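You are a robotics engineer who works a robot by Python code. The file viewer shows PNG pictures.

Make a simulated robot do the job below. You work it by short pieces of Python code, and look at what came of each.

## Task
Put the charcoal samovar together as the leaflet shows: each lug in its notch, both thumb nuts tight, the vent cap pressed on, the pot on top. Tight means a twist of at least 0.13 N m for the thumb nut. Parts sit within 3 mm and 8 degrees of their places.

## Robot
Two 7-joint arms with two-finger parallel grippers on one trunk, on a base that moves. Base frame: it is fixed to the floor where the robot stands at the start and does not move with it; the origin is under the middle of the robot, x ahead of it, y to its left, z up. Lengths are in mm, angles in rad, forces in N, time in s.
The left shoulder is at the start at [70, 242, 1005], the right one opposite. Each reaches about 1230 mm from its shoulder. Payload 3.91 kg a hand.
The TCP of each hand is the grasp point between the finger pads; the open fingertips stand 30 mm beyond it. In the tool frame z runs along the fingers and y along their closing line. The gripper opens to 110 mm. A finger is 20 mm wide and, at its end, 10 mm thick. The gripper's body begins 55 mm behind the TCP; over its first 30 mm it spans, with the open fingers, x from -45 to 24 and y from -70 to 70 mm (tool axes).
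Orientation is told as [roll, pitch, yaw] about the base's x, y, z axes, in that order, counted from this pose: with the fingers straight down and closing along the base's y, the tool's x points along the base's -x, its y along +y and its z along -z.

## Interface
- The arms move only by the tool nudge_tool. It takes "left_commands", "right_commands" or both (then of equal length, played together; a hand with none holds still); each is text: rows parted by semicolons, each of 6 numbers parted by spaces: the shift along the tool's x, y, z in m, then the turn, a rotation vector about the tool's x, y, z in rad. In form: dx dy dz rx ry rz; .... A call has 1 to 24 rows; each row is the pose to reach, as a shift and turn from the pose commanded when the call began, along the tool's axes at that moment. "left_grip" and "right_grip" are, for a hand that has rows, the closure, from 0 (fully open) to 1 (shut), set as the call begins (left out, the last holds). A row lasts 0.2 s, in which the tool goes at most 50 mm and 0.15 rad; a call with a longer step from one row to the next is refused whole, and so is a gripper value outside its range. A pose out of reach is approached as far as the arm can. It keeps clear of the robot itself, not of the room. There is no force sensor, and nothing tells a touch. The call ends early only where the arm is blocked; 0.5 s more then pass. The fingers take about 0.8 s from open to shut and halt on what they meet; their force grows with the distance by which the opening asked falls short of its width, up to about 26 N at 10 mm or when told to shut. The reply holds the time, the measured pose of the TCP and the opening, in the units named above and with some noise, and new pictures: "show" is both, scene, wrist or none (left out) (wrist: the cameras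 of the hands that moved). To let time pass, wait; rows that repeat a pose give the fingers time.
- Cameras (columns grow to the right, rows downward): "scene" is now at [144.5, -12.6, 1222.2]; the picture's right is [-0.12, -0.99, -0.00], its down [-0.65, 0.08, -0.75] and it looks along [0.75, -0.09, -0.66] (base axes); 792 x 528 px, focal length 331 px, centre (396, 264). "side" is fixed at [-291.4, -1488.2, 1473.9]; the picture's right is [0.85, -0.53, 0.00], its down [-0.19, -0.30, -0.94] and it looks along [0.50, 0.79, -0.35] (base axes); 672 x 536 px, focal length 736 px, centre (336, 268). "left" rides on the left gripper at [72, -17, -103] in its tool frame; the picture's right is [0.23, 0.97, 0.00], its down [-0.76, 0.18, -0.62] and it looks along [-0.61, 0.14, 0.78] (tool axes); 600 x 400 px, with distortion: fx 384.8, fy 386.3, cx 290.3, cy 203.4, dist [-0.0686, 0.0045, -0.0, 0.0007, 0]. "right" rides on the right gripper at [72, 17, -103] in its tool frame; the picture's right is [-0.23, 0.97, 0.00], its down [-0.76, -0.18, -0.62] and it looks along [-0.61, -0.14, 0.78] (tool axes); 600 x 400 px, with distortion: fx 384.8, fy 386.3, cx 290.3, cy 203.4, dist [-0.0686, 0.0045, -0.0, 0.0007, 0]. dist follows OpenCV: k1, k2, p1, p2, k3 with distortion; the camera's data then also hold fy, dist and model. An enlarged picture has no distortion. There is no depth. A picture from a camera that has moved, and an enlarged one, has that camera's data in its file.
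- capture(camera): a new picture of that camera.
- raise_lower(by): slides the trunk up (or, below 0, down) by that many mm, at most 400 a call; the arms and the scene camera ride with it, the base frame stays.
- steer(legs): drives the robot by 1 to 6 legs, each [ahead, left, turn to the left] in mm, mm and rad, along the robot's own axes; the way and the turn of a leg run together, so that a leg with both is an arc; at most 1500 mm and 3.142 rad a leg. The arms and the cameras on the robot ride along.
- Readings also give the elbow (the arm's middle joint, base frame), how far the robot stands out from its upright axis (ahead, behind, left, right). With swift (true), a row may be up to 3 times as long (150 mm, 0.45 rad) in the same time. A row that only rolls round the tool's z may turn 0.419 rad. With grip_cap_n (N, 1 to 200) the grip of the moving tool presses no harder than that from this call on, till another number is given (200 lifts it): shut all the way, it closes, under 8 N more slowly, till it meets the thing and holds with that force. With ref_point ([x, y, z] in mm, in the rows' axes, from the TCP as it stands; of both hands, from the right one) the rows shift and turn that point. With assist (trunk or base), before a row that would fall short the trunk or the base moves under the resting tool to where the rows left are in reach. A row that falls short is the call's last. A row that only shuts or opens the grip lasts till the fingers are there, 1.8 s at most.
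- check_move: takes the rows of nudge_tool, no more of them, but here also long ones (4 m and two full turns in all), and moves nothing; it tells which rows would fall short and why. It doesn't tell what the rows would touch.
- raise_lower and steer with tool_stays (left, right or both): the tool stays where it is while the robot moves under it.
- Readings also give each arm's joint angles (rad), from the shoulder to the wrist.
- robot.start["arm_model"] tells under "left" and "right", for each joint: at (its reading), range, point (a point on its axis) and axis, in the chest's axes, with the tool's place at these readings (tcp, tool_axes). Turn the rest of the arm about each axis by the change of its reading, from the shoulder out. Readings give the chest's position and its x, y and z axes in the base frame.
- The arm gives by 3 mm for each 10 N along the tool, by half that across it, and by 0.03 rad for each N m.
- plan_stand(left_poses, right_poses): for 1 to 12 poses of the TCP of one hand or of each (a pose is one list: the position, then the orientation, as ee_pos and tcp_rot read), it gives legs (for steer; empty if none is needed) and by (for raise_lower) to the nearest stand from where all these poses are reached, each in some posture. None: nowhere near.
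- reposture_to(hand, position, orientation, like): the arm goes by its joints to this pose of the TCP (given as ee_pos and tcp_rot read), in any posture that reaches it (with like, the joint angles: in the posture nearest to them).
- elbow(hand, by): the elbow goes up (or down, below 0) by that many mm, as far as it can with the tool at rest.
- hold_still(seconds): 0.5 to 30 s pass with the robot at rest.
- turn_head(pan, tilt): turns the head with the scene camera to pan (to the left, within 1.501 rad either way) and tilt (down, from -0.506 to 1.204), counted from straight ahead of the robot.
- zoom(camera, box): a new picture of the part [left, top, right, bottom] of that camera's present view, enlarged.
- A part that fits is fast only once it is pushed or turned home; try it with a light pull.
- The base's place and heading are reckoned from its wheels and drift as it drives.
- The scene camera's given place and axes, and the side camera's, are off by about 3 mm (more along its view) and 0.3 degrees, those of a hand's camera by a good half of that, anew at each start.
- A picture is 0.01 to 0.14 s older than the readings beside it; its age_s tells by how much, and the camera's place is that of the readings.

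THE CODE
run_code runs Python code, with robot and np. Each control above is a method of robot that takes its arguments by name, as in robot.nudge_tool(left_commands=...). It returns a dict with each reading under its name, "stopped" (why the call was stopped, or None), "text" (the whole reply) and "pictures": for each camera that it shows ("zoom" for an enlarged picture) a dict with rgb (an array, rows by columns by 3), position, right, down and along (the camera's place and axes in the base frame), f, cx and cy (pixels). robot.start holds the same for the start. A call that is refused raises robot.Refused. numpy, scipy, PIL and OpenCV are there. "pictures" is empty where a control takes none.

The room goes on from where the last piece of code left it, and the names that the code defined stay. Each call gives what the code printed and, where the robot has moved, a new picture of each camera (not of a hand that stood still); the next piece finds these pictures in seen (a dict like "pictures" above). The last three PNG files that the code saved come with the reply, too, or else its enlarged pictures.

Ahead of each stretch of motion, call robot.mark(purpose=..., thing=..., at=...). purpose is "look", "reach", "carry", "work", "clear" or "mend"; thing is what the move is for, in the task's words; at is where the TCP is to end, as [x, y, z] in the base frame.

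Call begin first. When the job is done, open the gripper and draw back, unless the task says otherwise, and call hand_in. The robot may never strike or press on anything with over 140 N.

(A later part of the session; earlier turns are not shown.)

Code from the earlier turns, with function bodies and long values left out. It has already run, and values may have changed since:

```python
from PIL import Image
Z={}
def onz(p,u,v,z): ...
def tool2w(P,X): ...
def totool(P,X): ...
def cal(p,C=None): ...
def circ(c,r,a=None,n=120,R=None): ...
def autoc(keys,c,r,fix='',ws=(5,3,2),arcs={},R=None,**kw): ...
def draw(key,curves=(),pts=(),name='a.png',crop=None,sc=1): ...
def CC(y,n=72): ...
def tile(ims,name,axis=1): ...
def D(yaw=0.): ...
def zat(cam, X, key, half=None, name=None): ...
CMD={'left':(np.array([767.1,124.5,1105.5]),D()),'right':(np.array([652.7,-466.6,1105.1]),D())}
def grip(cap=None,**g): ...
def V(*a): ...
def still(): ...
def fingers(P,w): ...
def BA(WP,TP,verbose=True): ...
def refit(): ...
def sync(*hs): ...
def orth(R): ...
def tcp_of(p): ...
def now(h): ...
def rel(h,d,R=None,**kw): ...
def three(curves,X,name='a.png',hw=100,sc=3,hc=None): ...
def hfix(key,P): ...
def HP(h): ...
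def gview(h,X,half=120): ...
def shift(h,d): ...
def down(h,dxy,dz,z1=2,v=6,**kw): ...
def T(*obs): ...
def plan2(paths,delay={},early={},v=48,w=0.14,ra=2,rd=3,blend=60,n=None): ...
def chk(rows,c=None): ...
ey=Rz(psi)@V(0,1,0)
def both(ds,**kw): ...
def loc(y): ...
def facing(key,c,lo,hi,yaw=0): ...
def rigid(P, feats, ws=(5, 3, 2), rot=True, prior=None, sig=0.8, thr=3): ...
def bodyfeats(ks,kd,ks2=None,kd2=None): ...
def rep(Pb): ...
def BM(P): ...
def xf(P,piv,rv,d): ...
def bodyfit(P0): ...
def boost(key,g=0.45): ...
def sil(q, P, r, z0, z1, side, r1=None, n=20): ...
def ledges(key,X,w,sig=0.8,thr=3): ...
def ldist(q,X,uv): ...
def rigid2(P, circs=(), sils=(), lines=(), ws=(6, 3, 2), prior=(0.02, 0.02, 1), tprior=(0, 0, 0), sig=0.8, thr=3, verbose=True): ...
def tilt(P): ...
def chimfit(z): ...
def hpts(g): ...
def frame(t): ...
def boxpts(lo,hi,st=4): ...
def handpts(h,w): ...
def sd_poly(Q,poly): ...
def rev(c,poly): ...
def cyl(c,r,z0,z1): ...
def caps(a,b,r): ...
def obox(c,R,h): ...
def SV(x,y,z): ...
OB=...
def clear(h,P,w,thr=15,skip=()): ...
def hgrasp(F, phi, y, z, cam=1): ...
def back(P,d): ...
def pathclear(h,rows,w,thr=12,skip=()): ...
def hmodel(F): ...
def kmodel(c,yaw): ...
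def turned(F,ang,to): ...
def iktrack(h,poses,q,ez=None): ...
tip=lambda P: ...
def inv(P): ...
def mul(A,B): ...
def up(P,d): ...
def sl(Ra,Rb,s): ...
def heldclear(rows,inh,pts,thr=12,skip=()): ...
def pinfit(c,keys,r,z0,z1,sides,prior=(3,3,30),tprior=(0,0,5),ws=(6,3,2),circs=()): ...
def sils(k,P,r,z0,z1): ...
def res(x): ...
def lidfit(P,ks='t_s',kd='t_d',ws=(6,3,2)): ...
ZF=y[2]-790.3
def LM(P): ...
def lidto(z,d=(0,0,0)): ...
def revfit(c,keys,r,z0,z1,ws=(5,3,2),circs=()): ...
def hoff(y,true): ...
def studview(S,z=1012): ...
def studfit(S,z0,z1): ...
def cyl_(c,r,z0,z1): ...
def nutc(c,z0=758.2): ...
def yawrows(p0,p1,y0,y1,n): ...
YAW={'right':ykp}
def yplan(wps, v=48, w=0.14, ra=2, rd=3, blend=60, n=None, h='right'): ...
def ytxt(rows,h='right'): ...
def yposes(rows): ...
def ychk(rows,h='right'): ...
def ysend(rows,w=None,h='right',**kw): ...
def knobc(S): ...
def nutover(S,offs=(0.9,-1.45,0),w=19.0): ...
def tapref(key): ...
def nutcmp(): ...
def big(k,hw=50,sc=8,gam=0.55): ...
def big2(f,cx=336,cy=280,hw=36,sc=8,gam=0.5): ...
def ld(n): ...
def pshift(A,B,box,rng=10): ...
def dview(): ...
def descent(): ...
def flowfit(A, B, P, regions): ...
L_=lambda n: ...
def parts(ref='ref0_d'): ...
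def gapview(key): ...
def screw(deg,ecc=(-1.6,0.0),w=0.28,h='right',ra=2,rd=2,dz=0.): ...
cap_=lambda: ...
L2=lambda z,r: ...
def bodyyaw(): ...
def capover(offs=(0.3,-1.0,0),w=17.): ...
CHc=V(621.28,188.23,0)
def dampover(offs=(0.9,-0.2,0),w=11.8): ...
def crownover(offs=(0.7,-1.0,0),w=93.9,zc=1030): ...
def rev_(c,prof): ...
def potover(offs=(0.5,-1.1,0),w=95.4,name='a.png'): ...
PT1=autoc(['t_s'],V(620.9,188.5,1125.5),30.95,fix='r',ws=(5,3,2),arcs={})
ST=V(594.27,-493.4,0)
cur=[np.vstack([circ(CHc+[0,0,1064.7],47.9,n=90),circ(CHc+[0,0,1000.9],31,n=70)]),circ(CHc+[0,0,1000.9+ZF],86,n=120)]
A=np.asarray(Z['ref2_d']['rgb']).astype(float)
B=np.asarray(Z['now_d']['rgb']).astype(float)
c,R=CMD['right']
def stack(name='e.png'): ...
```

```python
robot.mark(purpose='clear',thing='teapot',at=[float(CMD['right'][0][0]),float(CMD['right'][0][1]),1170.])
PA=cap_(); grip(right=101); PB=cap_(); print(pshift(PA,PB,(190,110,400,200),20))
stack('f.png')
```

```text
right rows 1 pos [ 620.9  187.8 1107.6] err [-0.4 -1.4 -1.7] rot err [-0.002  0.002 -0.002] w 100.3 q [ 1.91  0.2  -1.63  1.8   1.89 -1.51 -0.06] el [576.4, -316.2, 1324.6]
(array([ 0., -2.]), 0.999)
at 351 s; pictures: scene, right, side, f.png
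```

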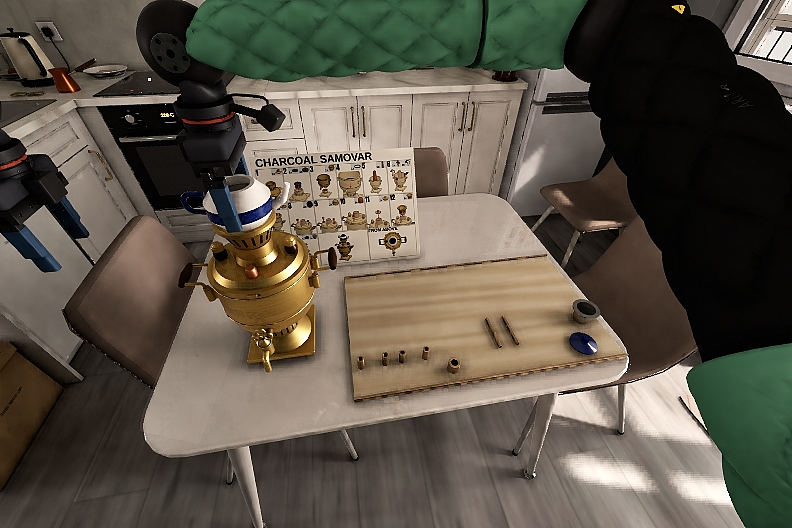

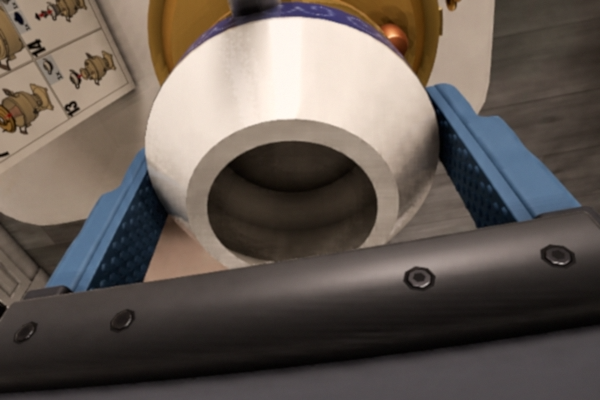

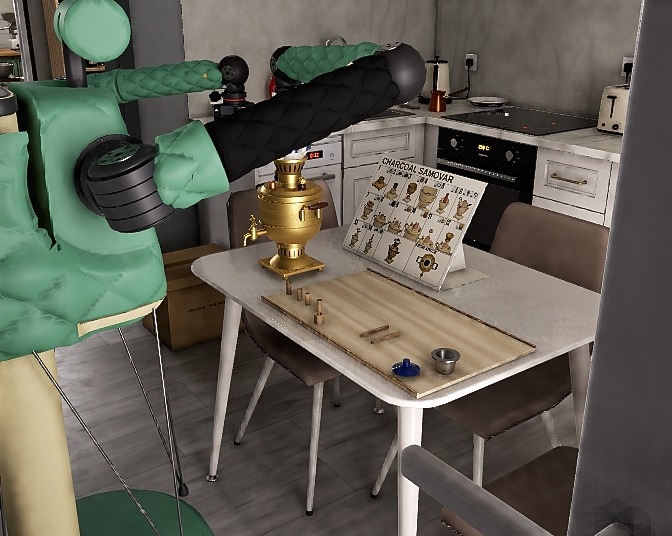

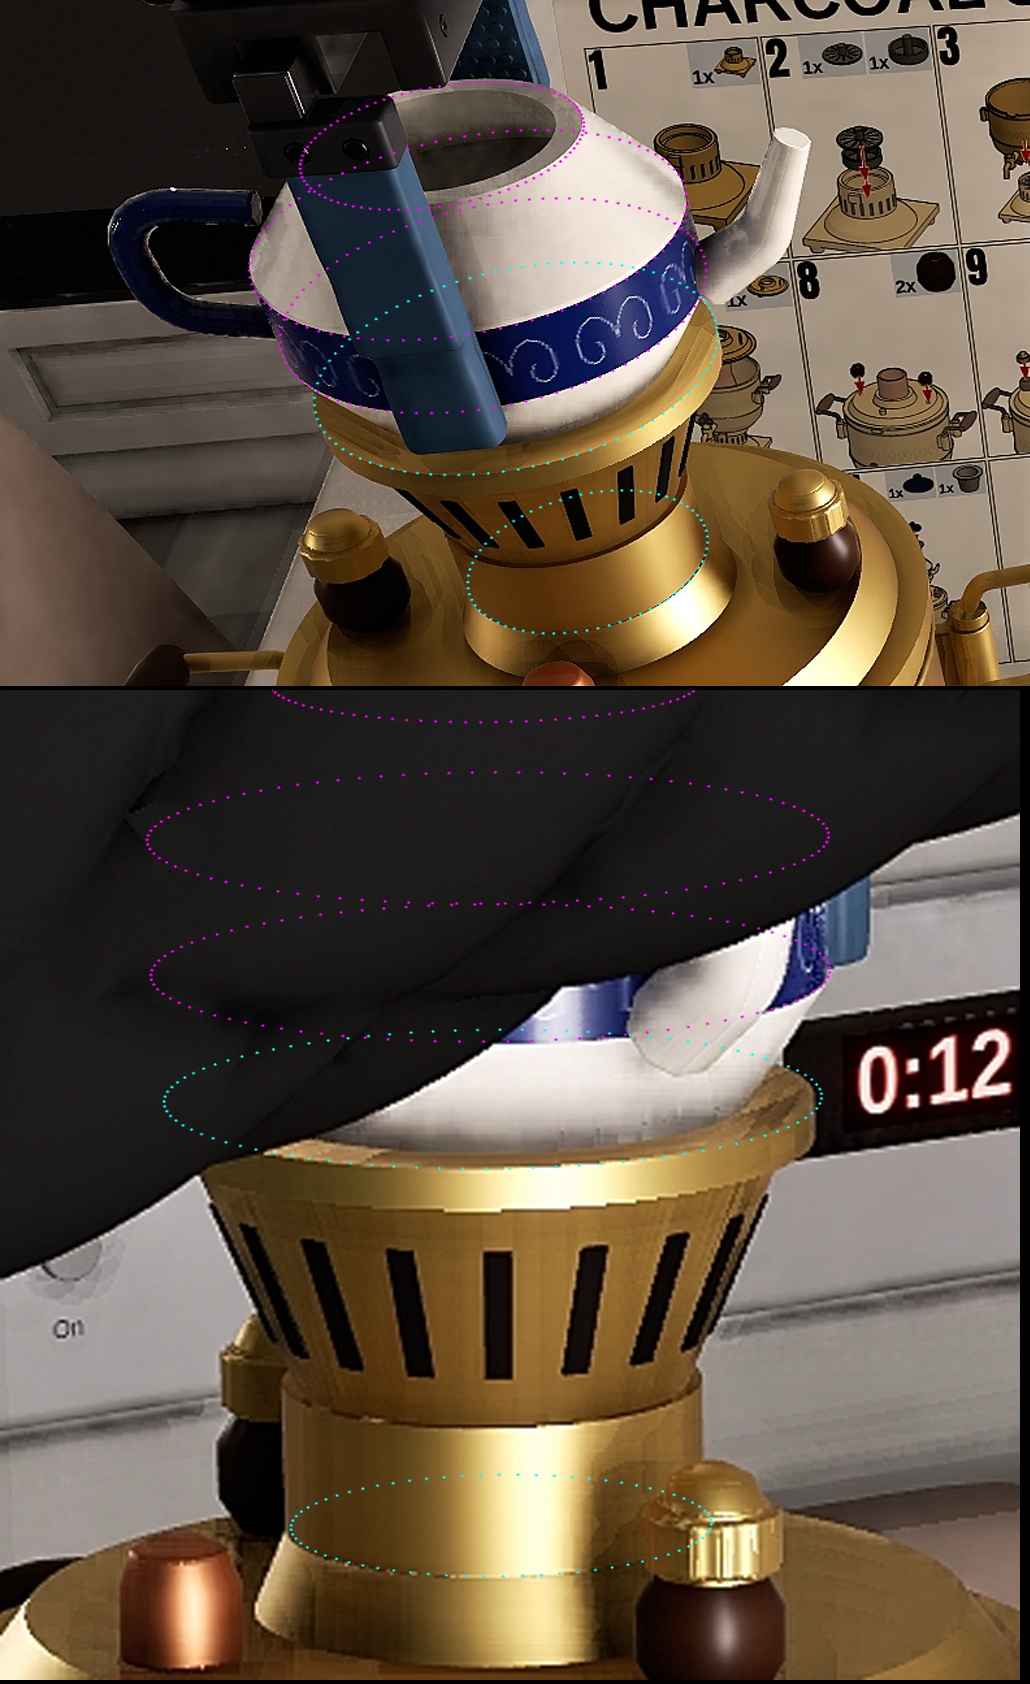

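```python
c,R=CMD['right']
OB['pot']=rev_(CHc,[(1059.5,31),(1083,49.6),(1103,49.6),(1125.6,31)]); OB['potspout']=cyl_(CHc-72*ey,11,1075,1122); OB['pothandle']=cyl_(CHc+68*ey,18,1075,1122)
OB['strainer']=rev_(ST,[(758.2,18),(791.5,23),(791.7,29),(794.7,29)]); PL=V(523.97,-457.95,0); OB['plid']=rev_(PL,[(758.2,19),(764,28.6),(767,28.6),(774,7),(786.1,7)])
print(clear('right',(ST+[0,0,819],D(np.radians(58))),72,thr=25))
wps=[(c+[0,0,68],93.8,25),(V(612,-60,1170),80,130),(V(ST[0],ST[1]+1,930),58,70),(V(ST[0]-0.9,ST[1]+0.8,838),58)]
dn=yplan(wps,v=6,w=0.02); print(pathclear('right',yposes(dn),110,thr=25))
rows=yplan(wps,ra=3); t=ychk(rows); print(len(rows),t[:300])
if 'every row is in reach' in t and len(rows)<=24:
    robot.mark(purpose='reach',thing='strainer',at=[594.3,-493.4,819.])
    ysend(rows,w=110,grip_cap_n=200)
    gview('right',ST+[0,0,790],170); stack('g.png')
```

```text
[(7.0, 'f+', 'strainer'), (7.0, 'f-', 'strainer'), (22.1, 'f+', 'plid')]
{('f+', 'pot'): (5.4, 0), ('f-', 'pot'): (5.5, 0), ('f+', 'crown'): (18.0, 0), ('f-', 'crown'): (18.0, 0), ('f+', 'plid'): (22.5, 148)}
21 every row is in reach
right rows 21 yaw 58.0 pos [ 592.8 -493.6  836.2] err [-0.6 -1.  -1.8] rot err [ 0.     0.    -0.002] w 110.0 q [ 1.63  1.42 -1.88  2.09  1.45 -1.34 -0.33]
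at 356 s; pictures: scene, right, side, g.png
```

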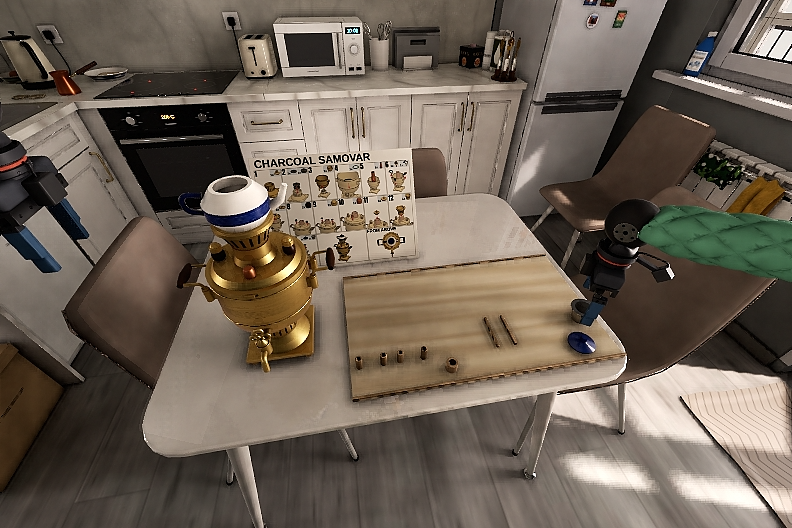

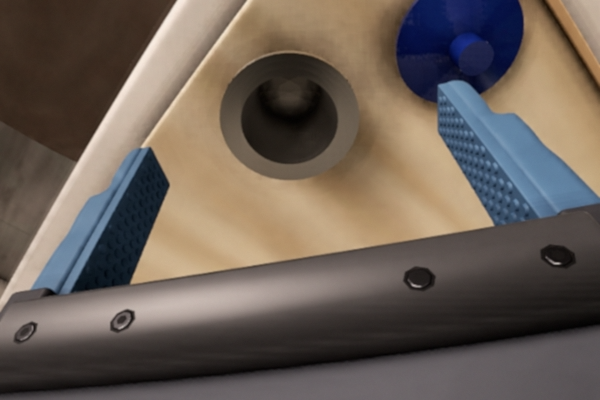

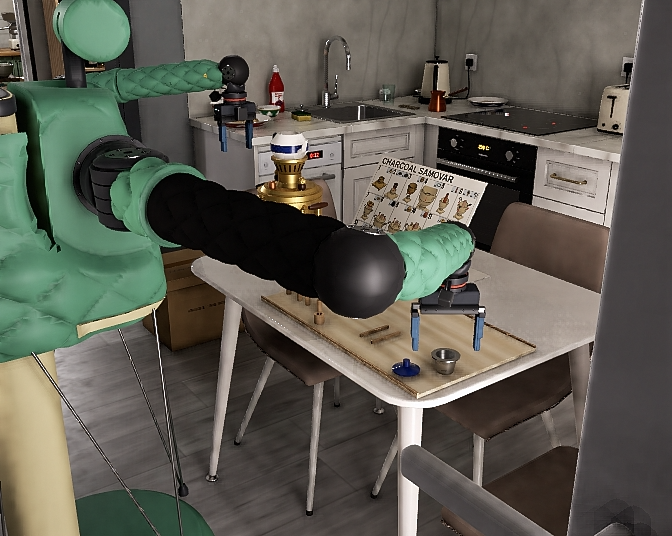

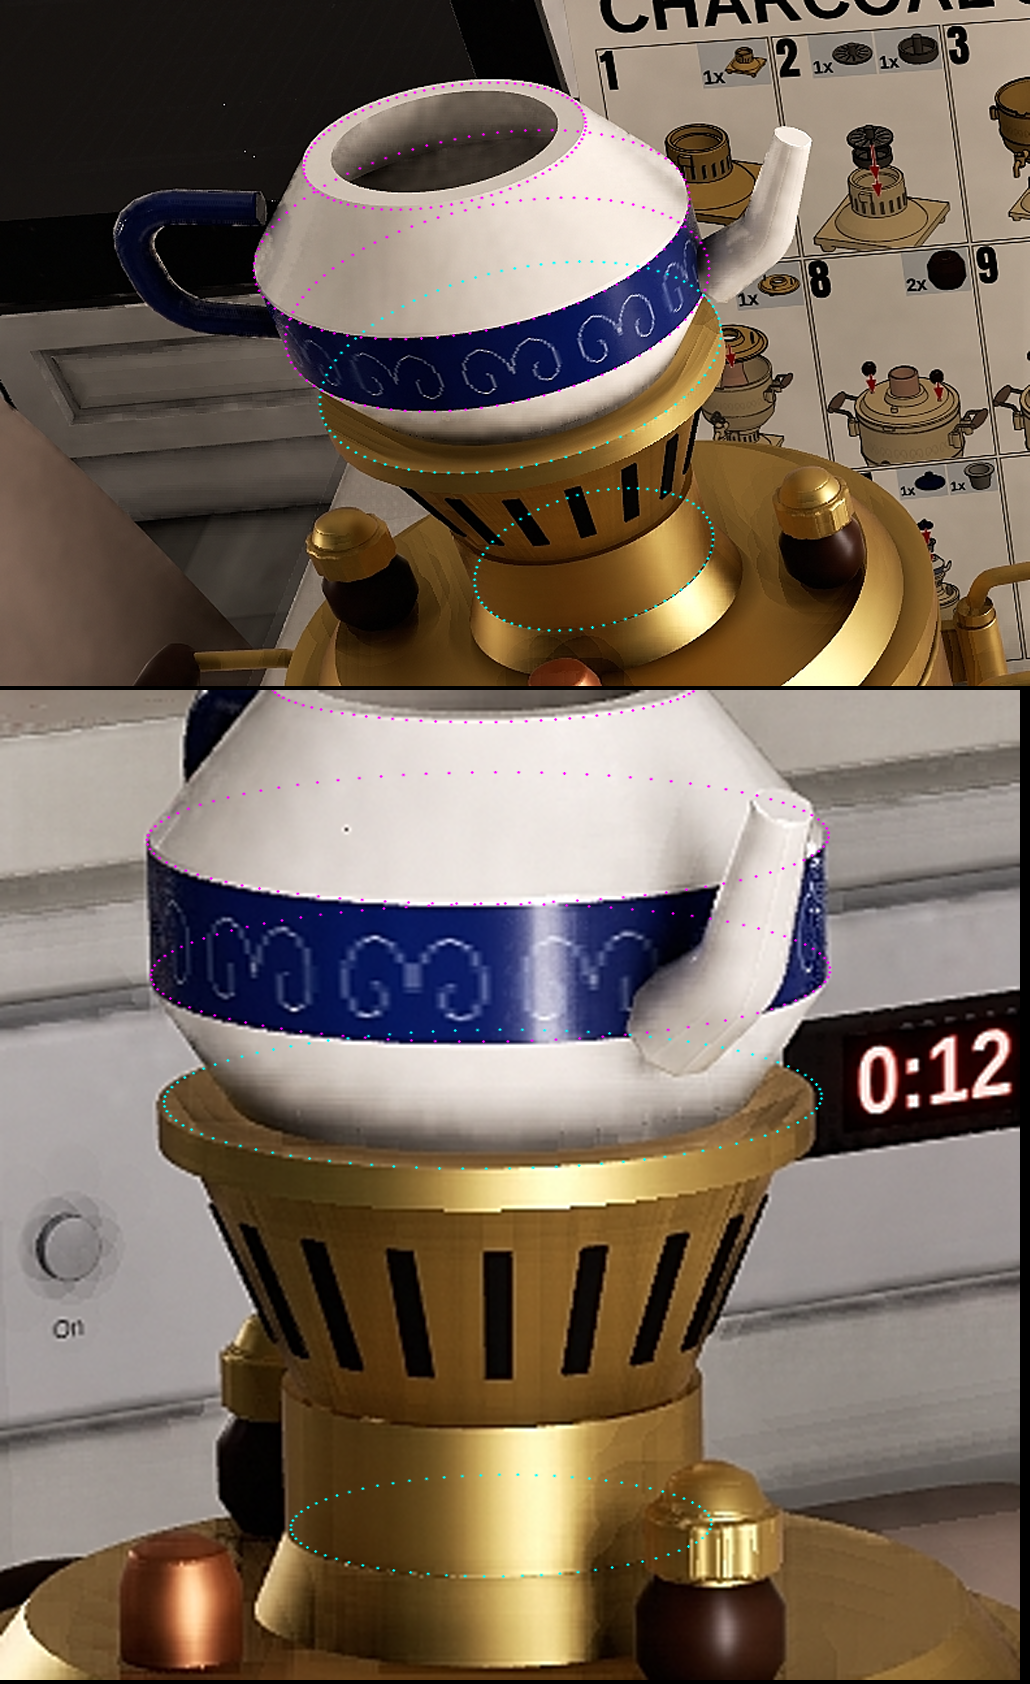

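```python
zat('side',CHc+[0,0,1110],'m_d'); zat('scene',CHc+[0,0,1115],'m_s')
PM=autoc(['m_s','m_d'],CHc+[0,0,1125.3],24.9,ws=(4,3,2)); print(PM,autoc(['m_s','m_d'],CHc+[0,0,1125.3],30.95,ws=(4,3,2)))
y1=autoc(['h'],ST+[0,0,794.7],20.1,fix='z',ws=(8,4,2)); y2=autoc(['h'],ST+[0,0,794.7],28.9,fix='z',ws=(8,4,2)); print(y1,y2)
tg=V(y1[0][0],y1[0][1],0); assert np.linalg.norm(tg-ST)<3.5
ysend(yplan([(tg+[0,0,830],58,4),(tg+[0,0,819.2],58)],v=9),w=70)
grip(right=0,cap=12)
gview('right',ST+[0,0,792],170)
y1=autoc(['h'],tg+[0,0,794.7],20.1,fix='z',ws=(8,4,2)); STt=totool(HP('right'),y1[0][None,:3])[0]; print(y1,STt)
```

```text
(array([ 622.226,  188.485, 1125.55 ,   24.952]), 0.25, 171) (array([ 622.341,  188.544, 1125.553,   31.029]), 0.25, 145)
(array([ 594.155, -493.393,  794.7  ,   20.228]), 0.02, 86) (array([ 594.179, -493.338,  794.7  ,   29.096]), 0.13, 90)
right rows 5 yaw 58.0 pos [ 593.1 -494.3  816.5] err [-1.1 -0.9 -2.7] rot err [ 0.001  0.002 -0.002] w 70.0 q [ 1.62  1.41 -1.91  2.08  1.43 -1.31 -0.32]
right rows 1 pos [ 593.3 -494.6  816.6] err [-0.9 -1.2 -2.6] rot err [ 0.002  0.006 -0.002] w 57.1 q [ 1.62  1.41 -1.91  2.08  1.43 -1.31 -0.32] el [192.0, -770.3, 1143.7]
(array([ 593.935, -493.86 ,  794.7  ,   20.286]), 0.03, 86) [ 0.513 -0.061 24.5  ]
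at 359 s; pictures: scene, right, side, 1257_zoom.png, 1259_zoom.png, 1261_zoom.png
```

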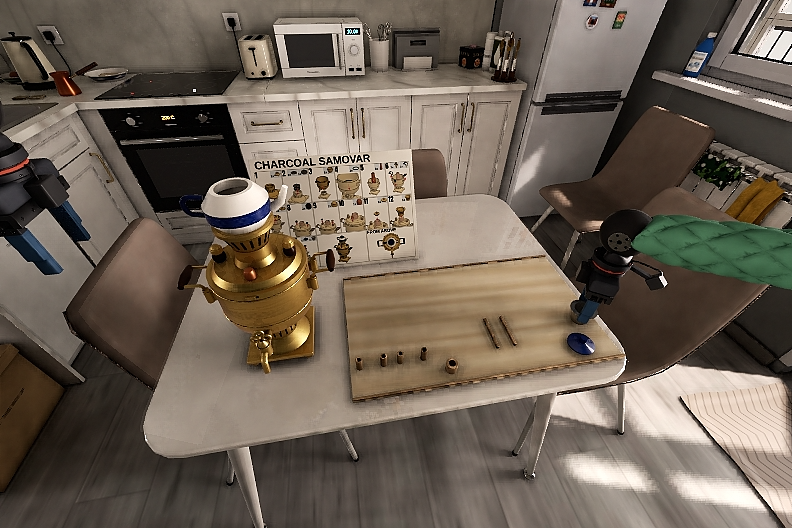

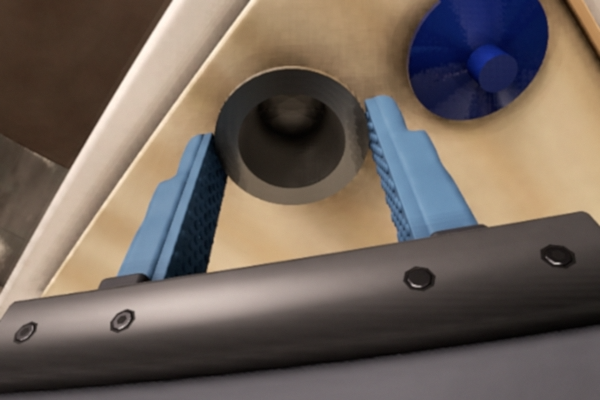

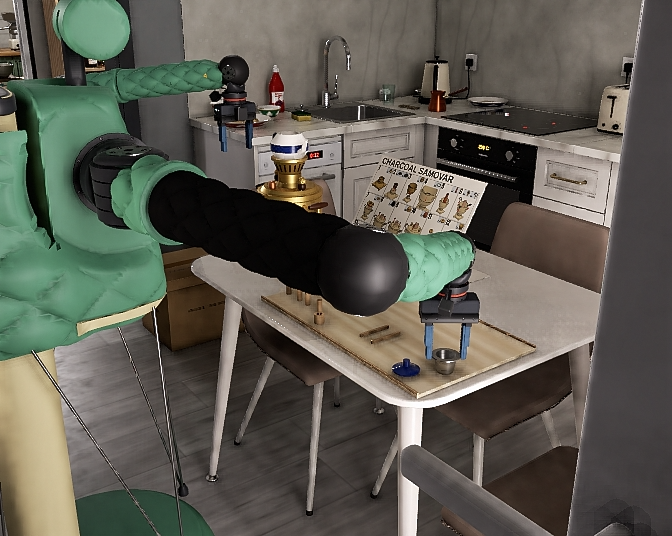

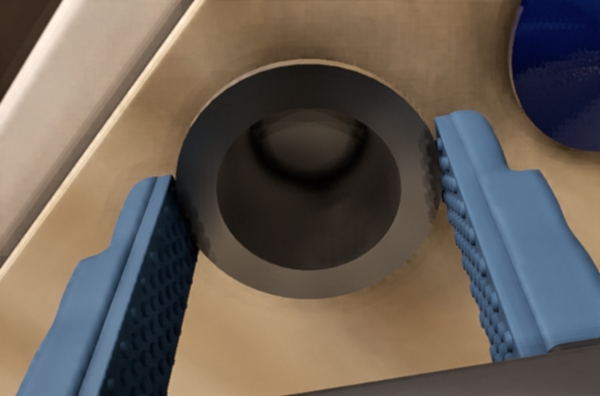

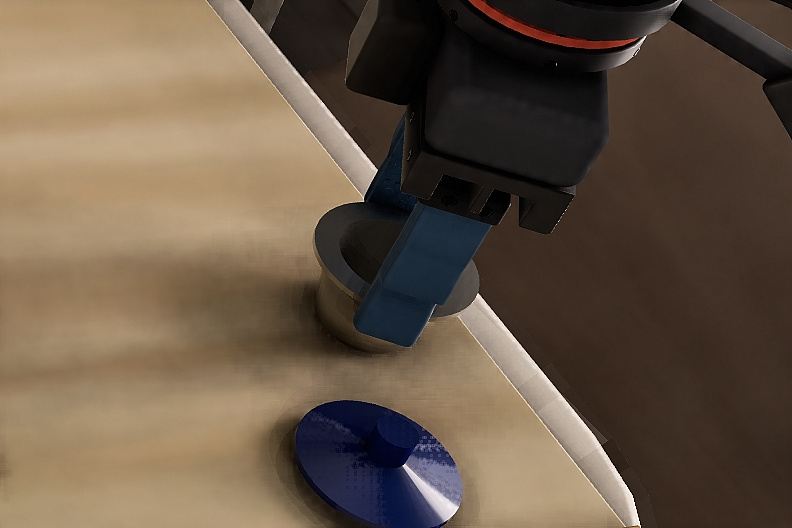

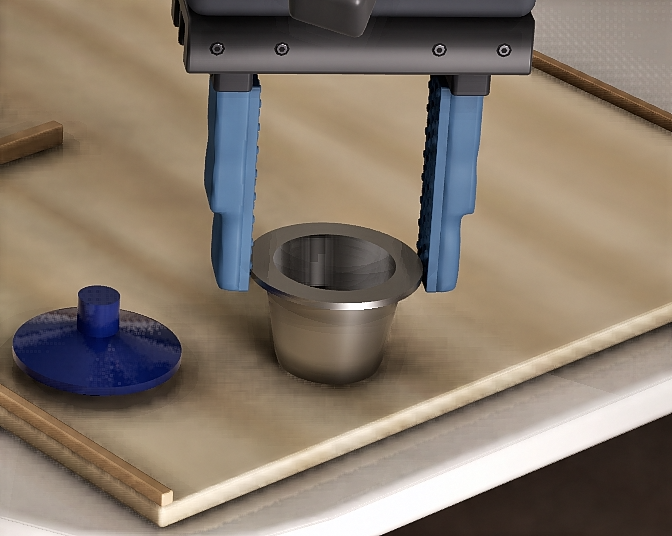

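```python
c,R=CMD['right']; PA=cap_(); OB.pop('strainer')
PMc=V(622.25,188.5,0); e=R@(STt*[1,1,0]); tgt=V(PMc[0]-e[0]-0.7,PMc[1]-e[1]+1.0,1125.55+61+3); print(tgt)
robot.mark(purpose='carry',thing='strainer',at=[float(tgt[0]),float(tgt[1]),1156.5])
ysend(yplan([(c+[0,0,18],58)],v=12)); s=pshift(PA,cap_(),(235,90,350,195)); print(s)
wps=[(c+[0,0,140],58,70),(V(612,-40,1212),58,150),(tgt+[0,0,20],58,16),(tgt,58)]
dn=yplan(wps,v=6,w=0.02); print(pathclear('right',yposes(dn),58,thr=25))
hp=np.vstack([circ(V(0,0,STt[2]+z),r,n=40) for z,r in ((0,29),(3,29),(20,21),(36.5,19))]); best={}
for P in yposes(dn):
    X=tool2w(P,hp)
    for on,f in OB.items():
        d=f(X).min()
        if d<25 and on not in('board','table'): best[on]=min(best.get(on,99),round(float(d),1))
print(best)
rows=yplan(wps,v=48,ra=2,rd=4); t=ychk(rows); print(len(rows),t[:300])
def strover(offs=(0.7,-1.0,0),w=57.1,name='e.png'):
    gview('right',PMc+[0,0,1135],170); zat('scene',PMc+[0,0,1140],'t_s',66)
    P=(CMD['right'][0]+np.array(offs),CMD['right'][1]); hfix('h',P); ct=tool2w(P,STt[None])[0]; print('strainer top model',ct)
    cur=[np.vstack([circ(ct,28.9,n=70),circ(ct,20.1,n=50),circ(ct-[0,0,36.5],17,n=50)]),np.vstack([circ(PMc+[0,0,1125.55],31,n=70),circ(PMc+[0,0,1125.55],24.95,n=60)]),fingers(P,w)]
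    tile([draw('h',cur,name=None,sc=1.5),draw('t_s',cur,name=None,sc=2,crop=[170,90,620,430])],name,0)
if 'every row is in reach' in t and len(rows)<=24 and np.abs(s[0]).max()<1.5:
    ysend(rows); strover()
```

```text
[ 621.77   189.967 1189.55 ]
right rows 4 yaw 58.0 pos [ 593.8 -495.1  834.3] err [-0.4 -1.7 -2.9] rot err [ 0.001  0.005 -0.002] w 57.0 q [ 1.63  1.42 -1.89  2.09  1.45 -1.34 -0.33]
(array([-0.25,  0.5 ]), 0.93)
{}
{'pot': 3.0}
21 every row is in reach
right rows 21 yaw 58.0 pos [ 621.7  188.9 1187.7] err [-0.1 -1.1 -1.8] rot err [ 0.001  0.005 -0.002] w 57.0 q [ 1.99  0.2  -1.58  1.74  1.98 -1.57  0.53]
strainer top model [ 622.25  188.5  1165.05]
at 365 s; pictures: scene, right, side, e.png
```

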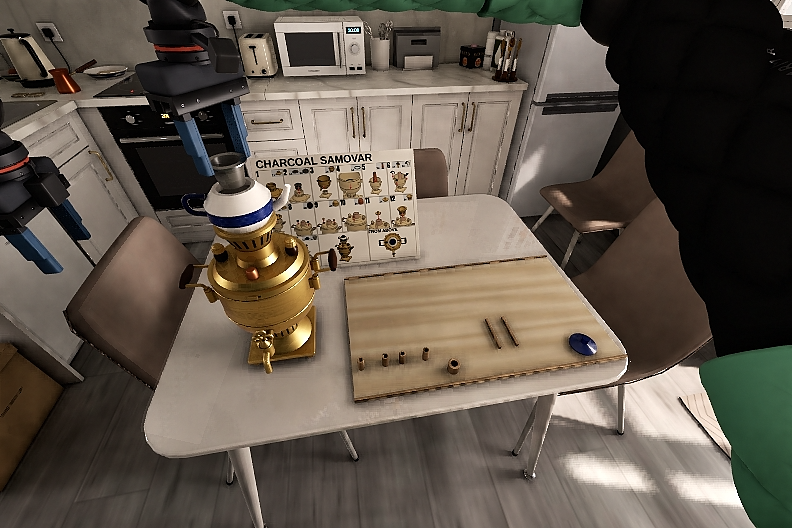

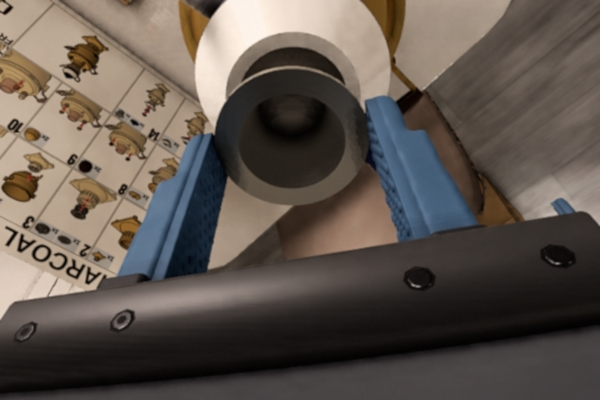

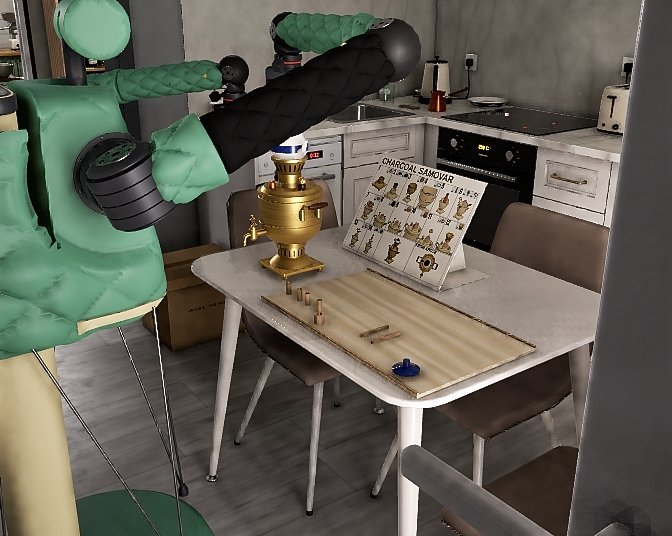

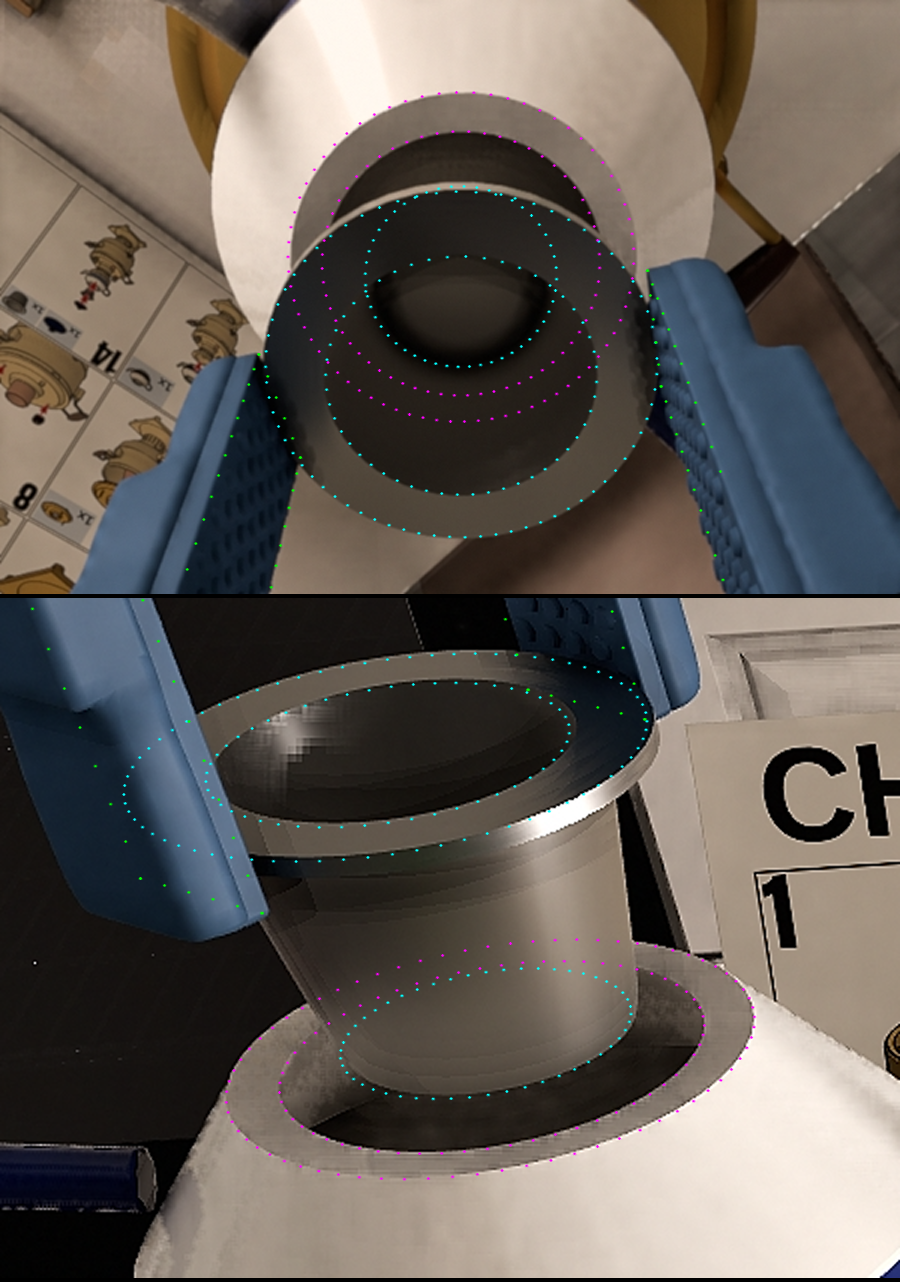

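```python
c,R=CMD['right']
ysend(yplan([(c+[-0.2,0.3,-3],58,1),(V(c[0]-0.2,c[1]+0.3,1156.3),58)],v=7))
strover((0.9,-1.3,0),name='f.png')
robot.mark(purpose='clear',thing='strainer',at=[float(c[0]),float(c[1]),1185.])
grip(right=66)
strover((0.9,-1.3,-3.25),66,name='g.png')
```

```text
right rows 7 yaw 58.0 pos [ 621.2  188.7 1155.7] err [-0.4 -1.6 -0.6] rot err [-0.     0.001 -0.002] w 57.0 q [ 1.96  0.2  -1.61  1.77  1.95 -1.53  0.54]
strainer top model [ 622.25  188.5  1131.8 ]
right rows 1 pos [ 622.1  187.6 1154. ] err [ 0.5 -2.7 -2.3] rot err [-0.002  0.002 -0.002] w 66.1 q [ 1.96  0.2  -1.61  1.77  1.95 -1.53  0.54] el [567.5, -315.6, 1355.6]
strainer top model [ 622.25  188.5  1128.55]
at 368 s; pictures: scene, right, side, f.png, g.png
```

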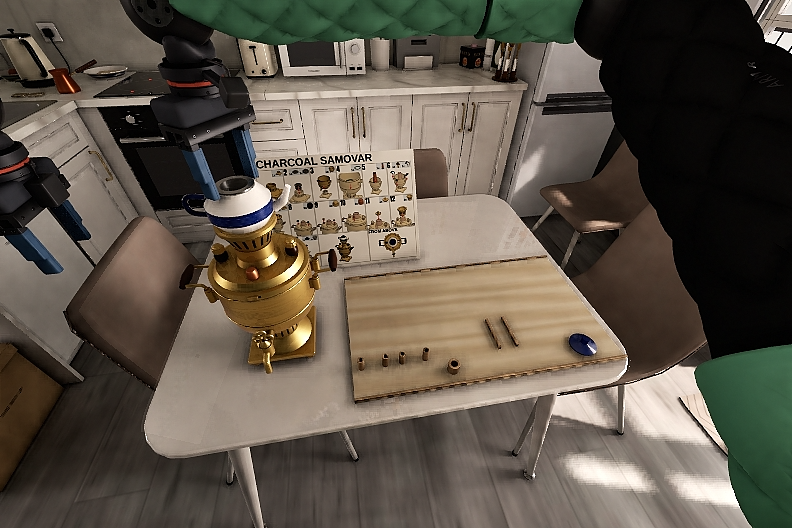

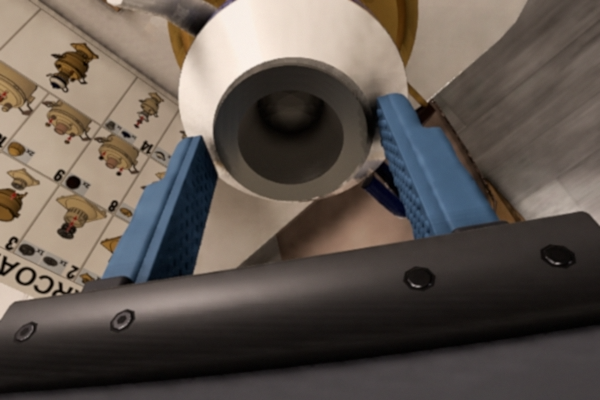

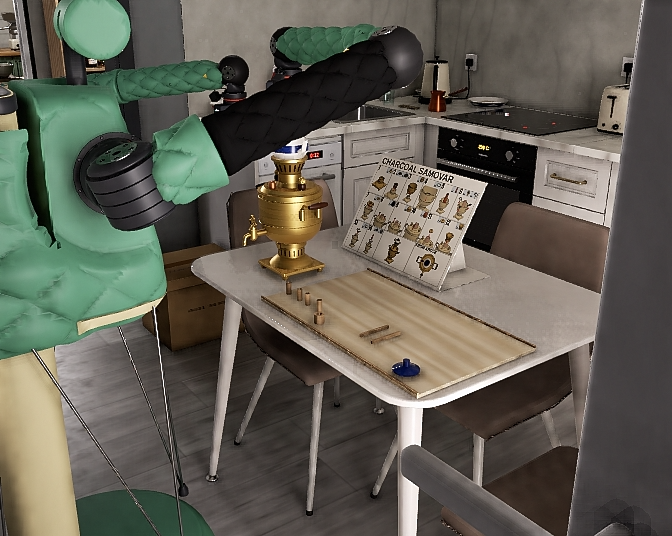

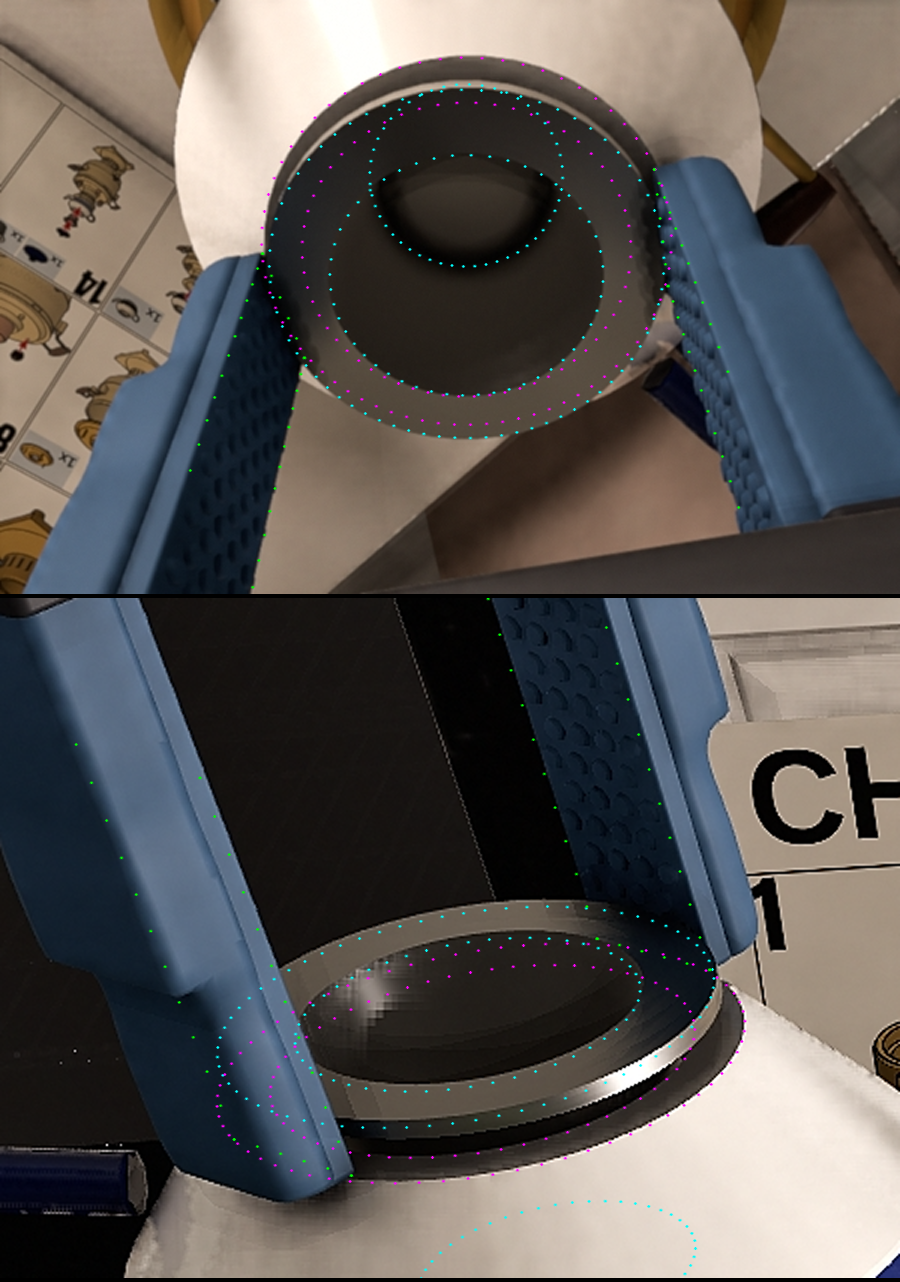

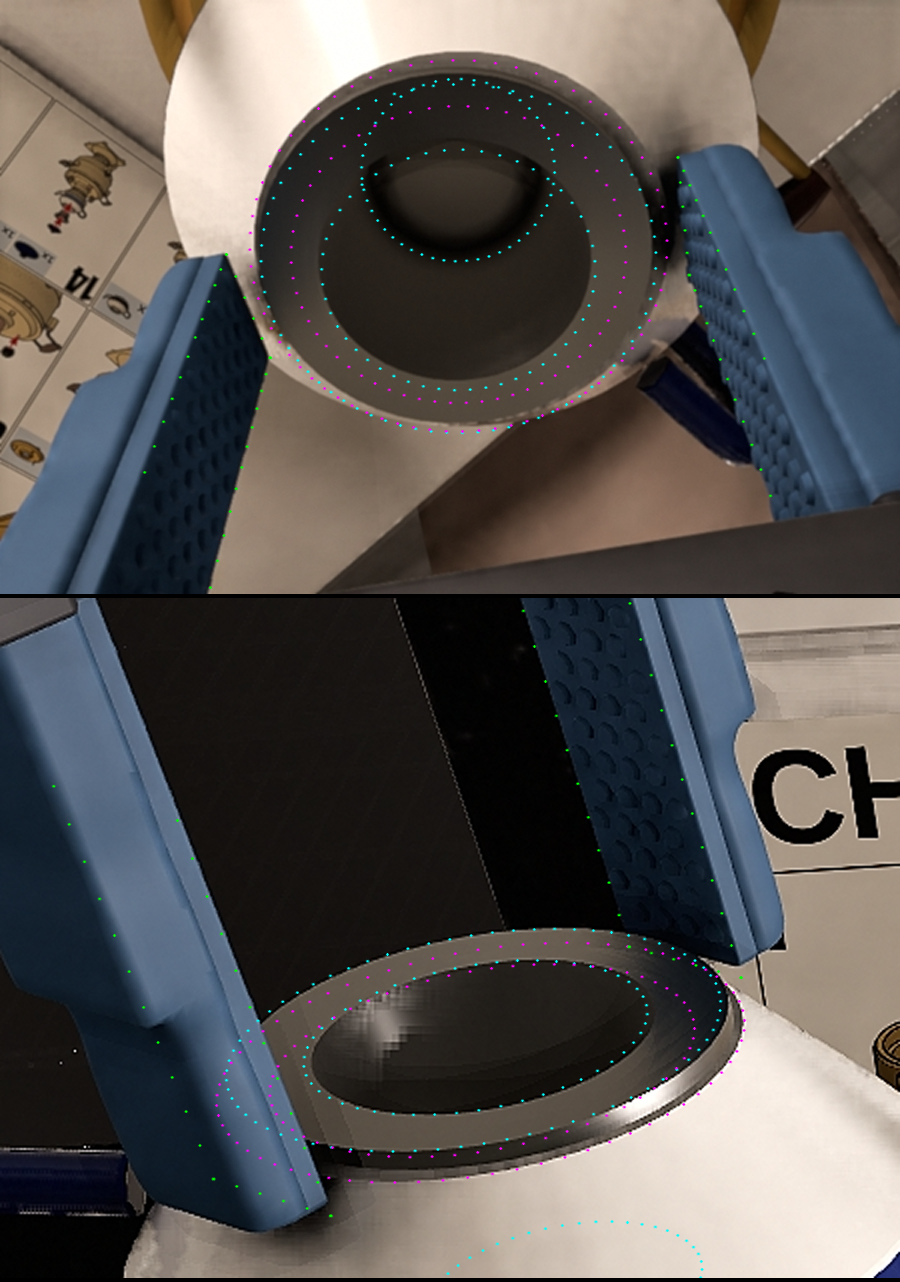

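```python
c,R=CMD['right']; OB['strainer']=cyl_(PMc,29,1120,1128.6)
wps=[(c+[0,0,30],58,14),(V(590,-60,1172),56,130),(V(PL[0],PL[1]+1,930),50,70),(V(PL[0]-0.3,PL[1]+0.6,826),50)]
dn=yplan(wps,v=6,w=0.02); print(pathclear('right',yposes(dn),66,thr=20), clear('right',(PL+[0,0,806],D(np.radians(50))),26,thr=20))
rows=yplan(wps,ra=2); t=ychk(rows); print(len(rows),t[:300])
if 'every row is in reach' in t and len(rows)<=24:
    robot.mark(purpose='reach',thing='pot lid',at=[524.,-458.,806.])
    ysend(rows)
    gview('right',PL+[0,0,780],130)
    zat('side',CHc+[0,0,1110],'m_d'); zat('scene',CHc+[0,0,1115],'m_s')
    SM=autoc(['m_s','m_d'],PMc+[0,0,1128.5],20.1,ws=(4,3,2)); print(SM,autoc(['m_s','m_d'],PMc+[0,0,1128.5],28.9,ws=(4,3,2)))
    cur=[CC(SM[0]),circ(PMc+[0,0,1125.55],31,n=70)]
    tile([draw('h',[],name=None,sc=1.5),draw('m_d',cur,name=None,sc=3,crop=[190,170,490,330])],'e.png',0)
```

```text
{('f-', 'strainer'): (2.5, 0), ('f-', 'pot'): (3.0, 0), ('f+', 'pot'): (4.0, 0), ('f+', 'strainer'): (5.5, 0)} [(3.8, 'f+', 'plid'), (3.8, 'f-', 'plid'), (13.0, 'f+', 'lip'), (17.8, 'f+', 'board'), (17.8, 'f-', 'board')]
20 every row is in reach
right rows 20 yaw 50.0 pos [ 524.6 -458.4  823.6] err [ 0.9 -1.1 -2.4] rot err [ 0.006  0.003 -0.002] w 66.1 q [ 1.57  1.48 -1.88  2.25  1.37 -1.32 -0.08]
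(array([ 623.02 ,  187.866, 1128.008,   20.167]), 0.26, 168) (array([ 623.311,  188.03 , 1127.869,   29.052]), 0.24, 164)
at 373 s; pictures: scene, right, side, e.png
```

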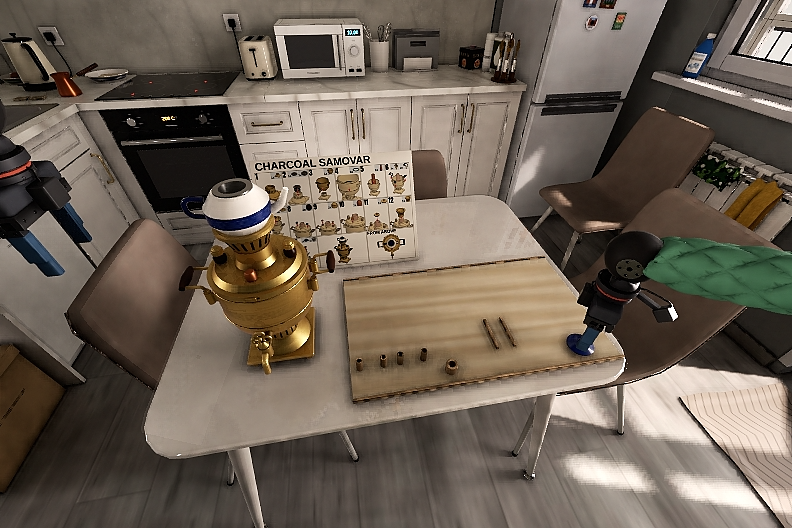

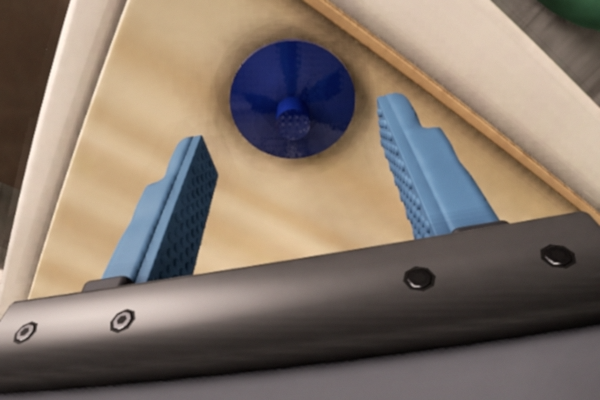

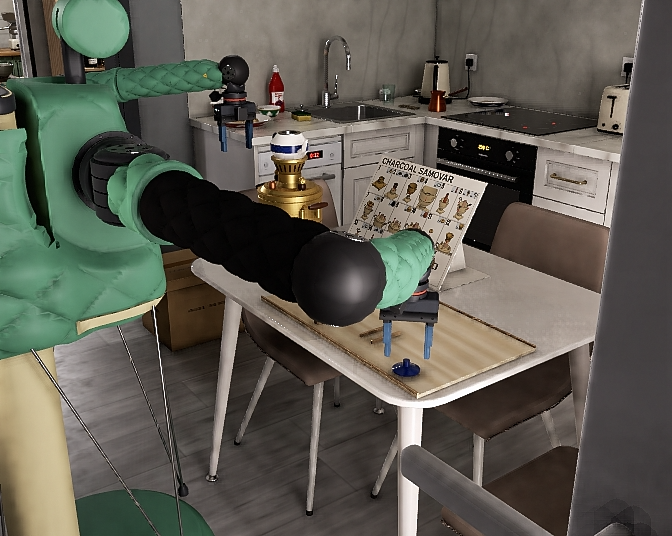

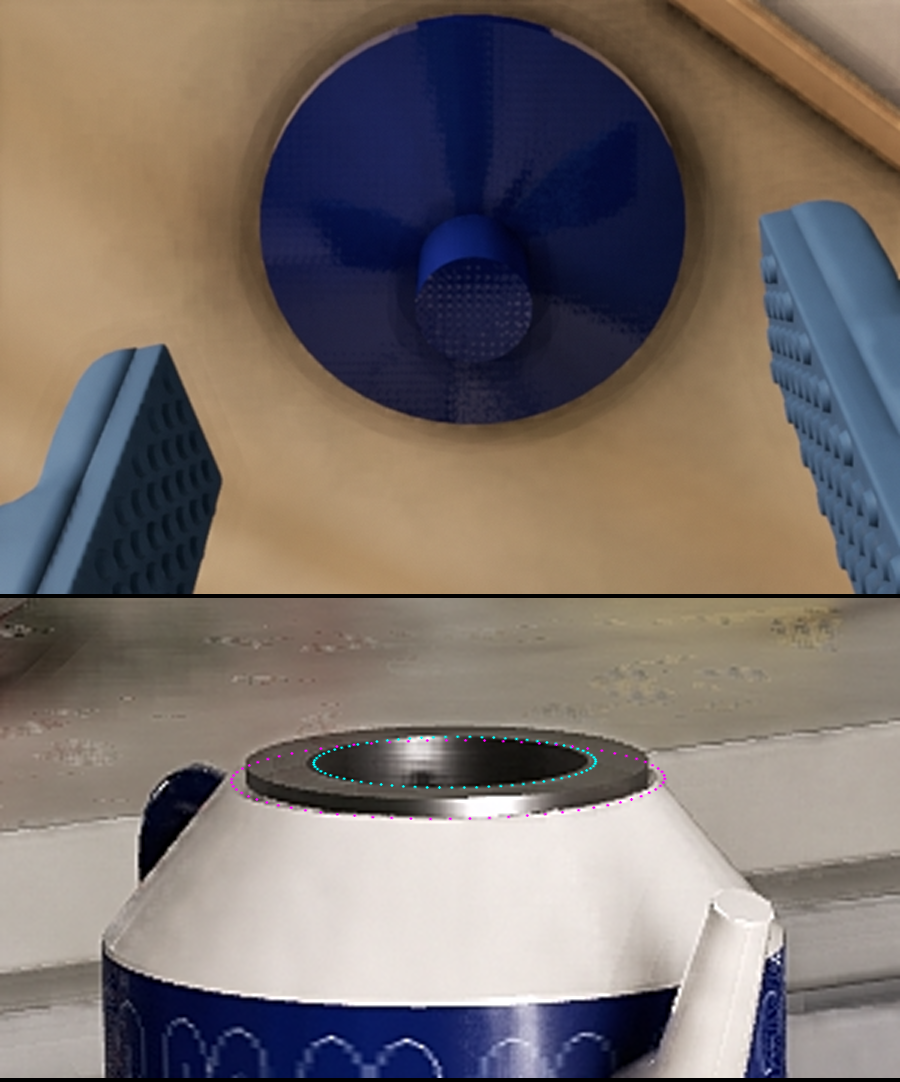

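```python
p=onz(cal(Z['h']),316,206,786.1)
print(p, PL, CMD['right'] if not isinstance(CMD['right'],tuple) else CMD['right'], YAW)
```

```text
[ 522.551 -457.864  786.1  ] [ 523.97 -457.95    0.  ] (array([ 523.67, -457.35,  826.  ]), array([[-0.643, -0.766,  0.   ],
       [-0.766,  0.643,  0.   ],
       [ 0.   ,  0.   , -1.   ]])) {'right': np.float64(0.8726646259971648)}
at 373 s; pictures: none, as the robot has not moved
```

```python
print(HP('right'), CMD['right'][0])
gview('right',PL+[0,0,780],110)
P=HP('right')
c=V(522.55,-457.86,0)
cur=[np.vstack([circ(c+[0,0,786.1],6.9,n=40),circ(c+[0,0,774],6.9,n=40)]),circ(c+[0,0,762],28.5,n=80),fingers(P,66)]
tile([draw('h',cur,name=None,sc=1.5),draw('t_s',cur,name=None,sc=1.2)],'f.png',0)
print(OB.keys())
```

```text
(array([ 523.67, -457.35,  826.  ]), array([[-0.643, -0.766,  0.   ],
       [-0.766,  0.643,  0.   ],
       [ 0.   ,  0.   , -1.   ]])) [ 523.67 -457.35  826.  ]
dict_keys(['table', 'board', 'plate', 'foot', 'body', 'chim', 'tap', 'spout', 'tapsock', 'lid', 'stand', 'peg4', 'peg1', 'peg2', 'peg3', 'sock11', 'sock1-1', 'sock-11', 'sock-1-1', 'key', 'hR', 'hL', 'studR', 'studL', 'lip', 'knobL', 'knobR', 'nutL', 'nutR', 'plid', 'vcap', 'dpost', 'damper', 'crown', 'leaflet', 'pot', 'potspout', 'pothandle', 'strainer'])
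at 373 s; pictures: f.png
```

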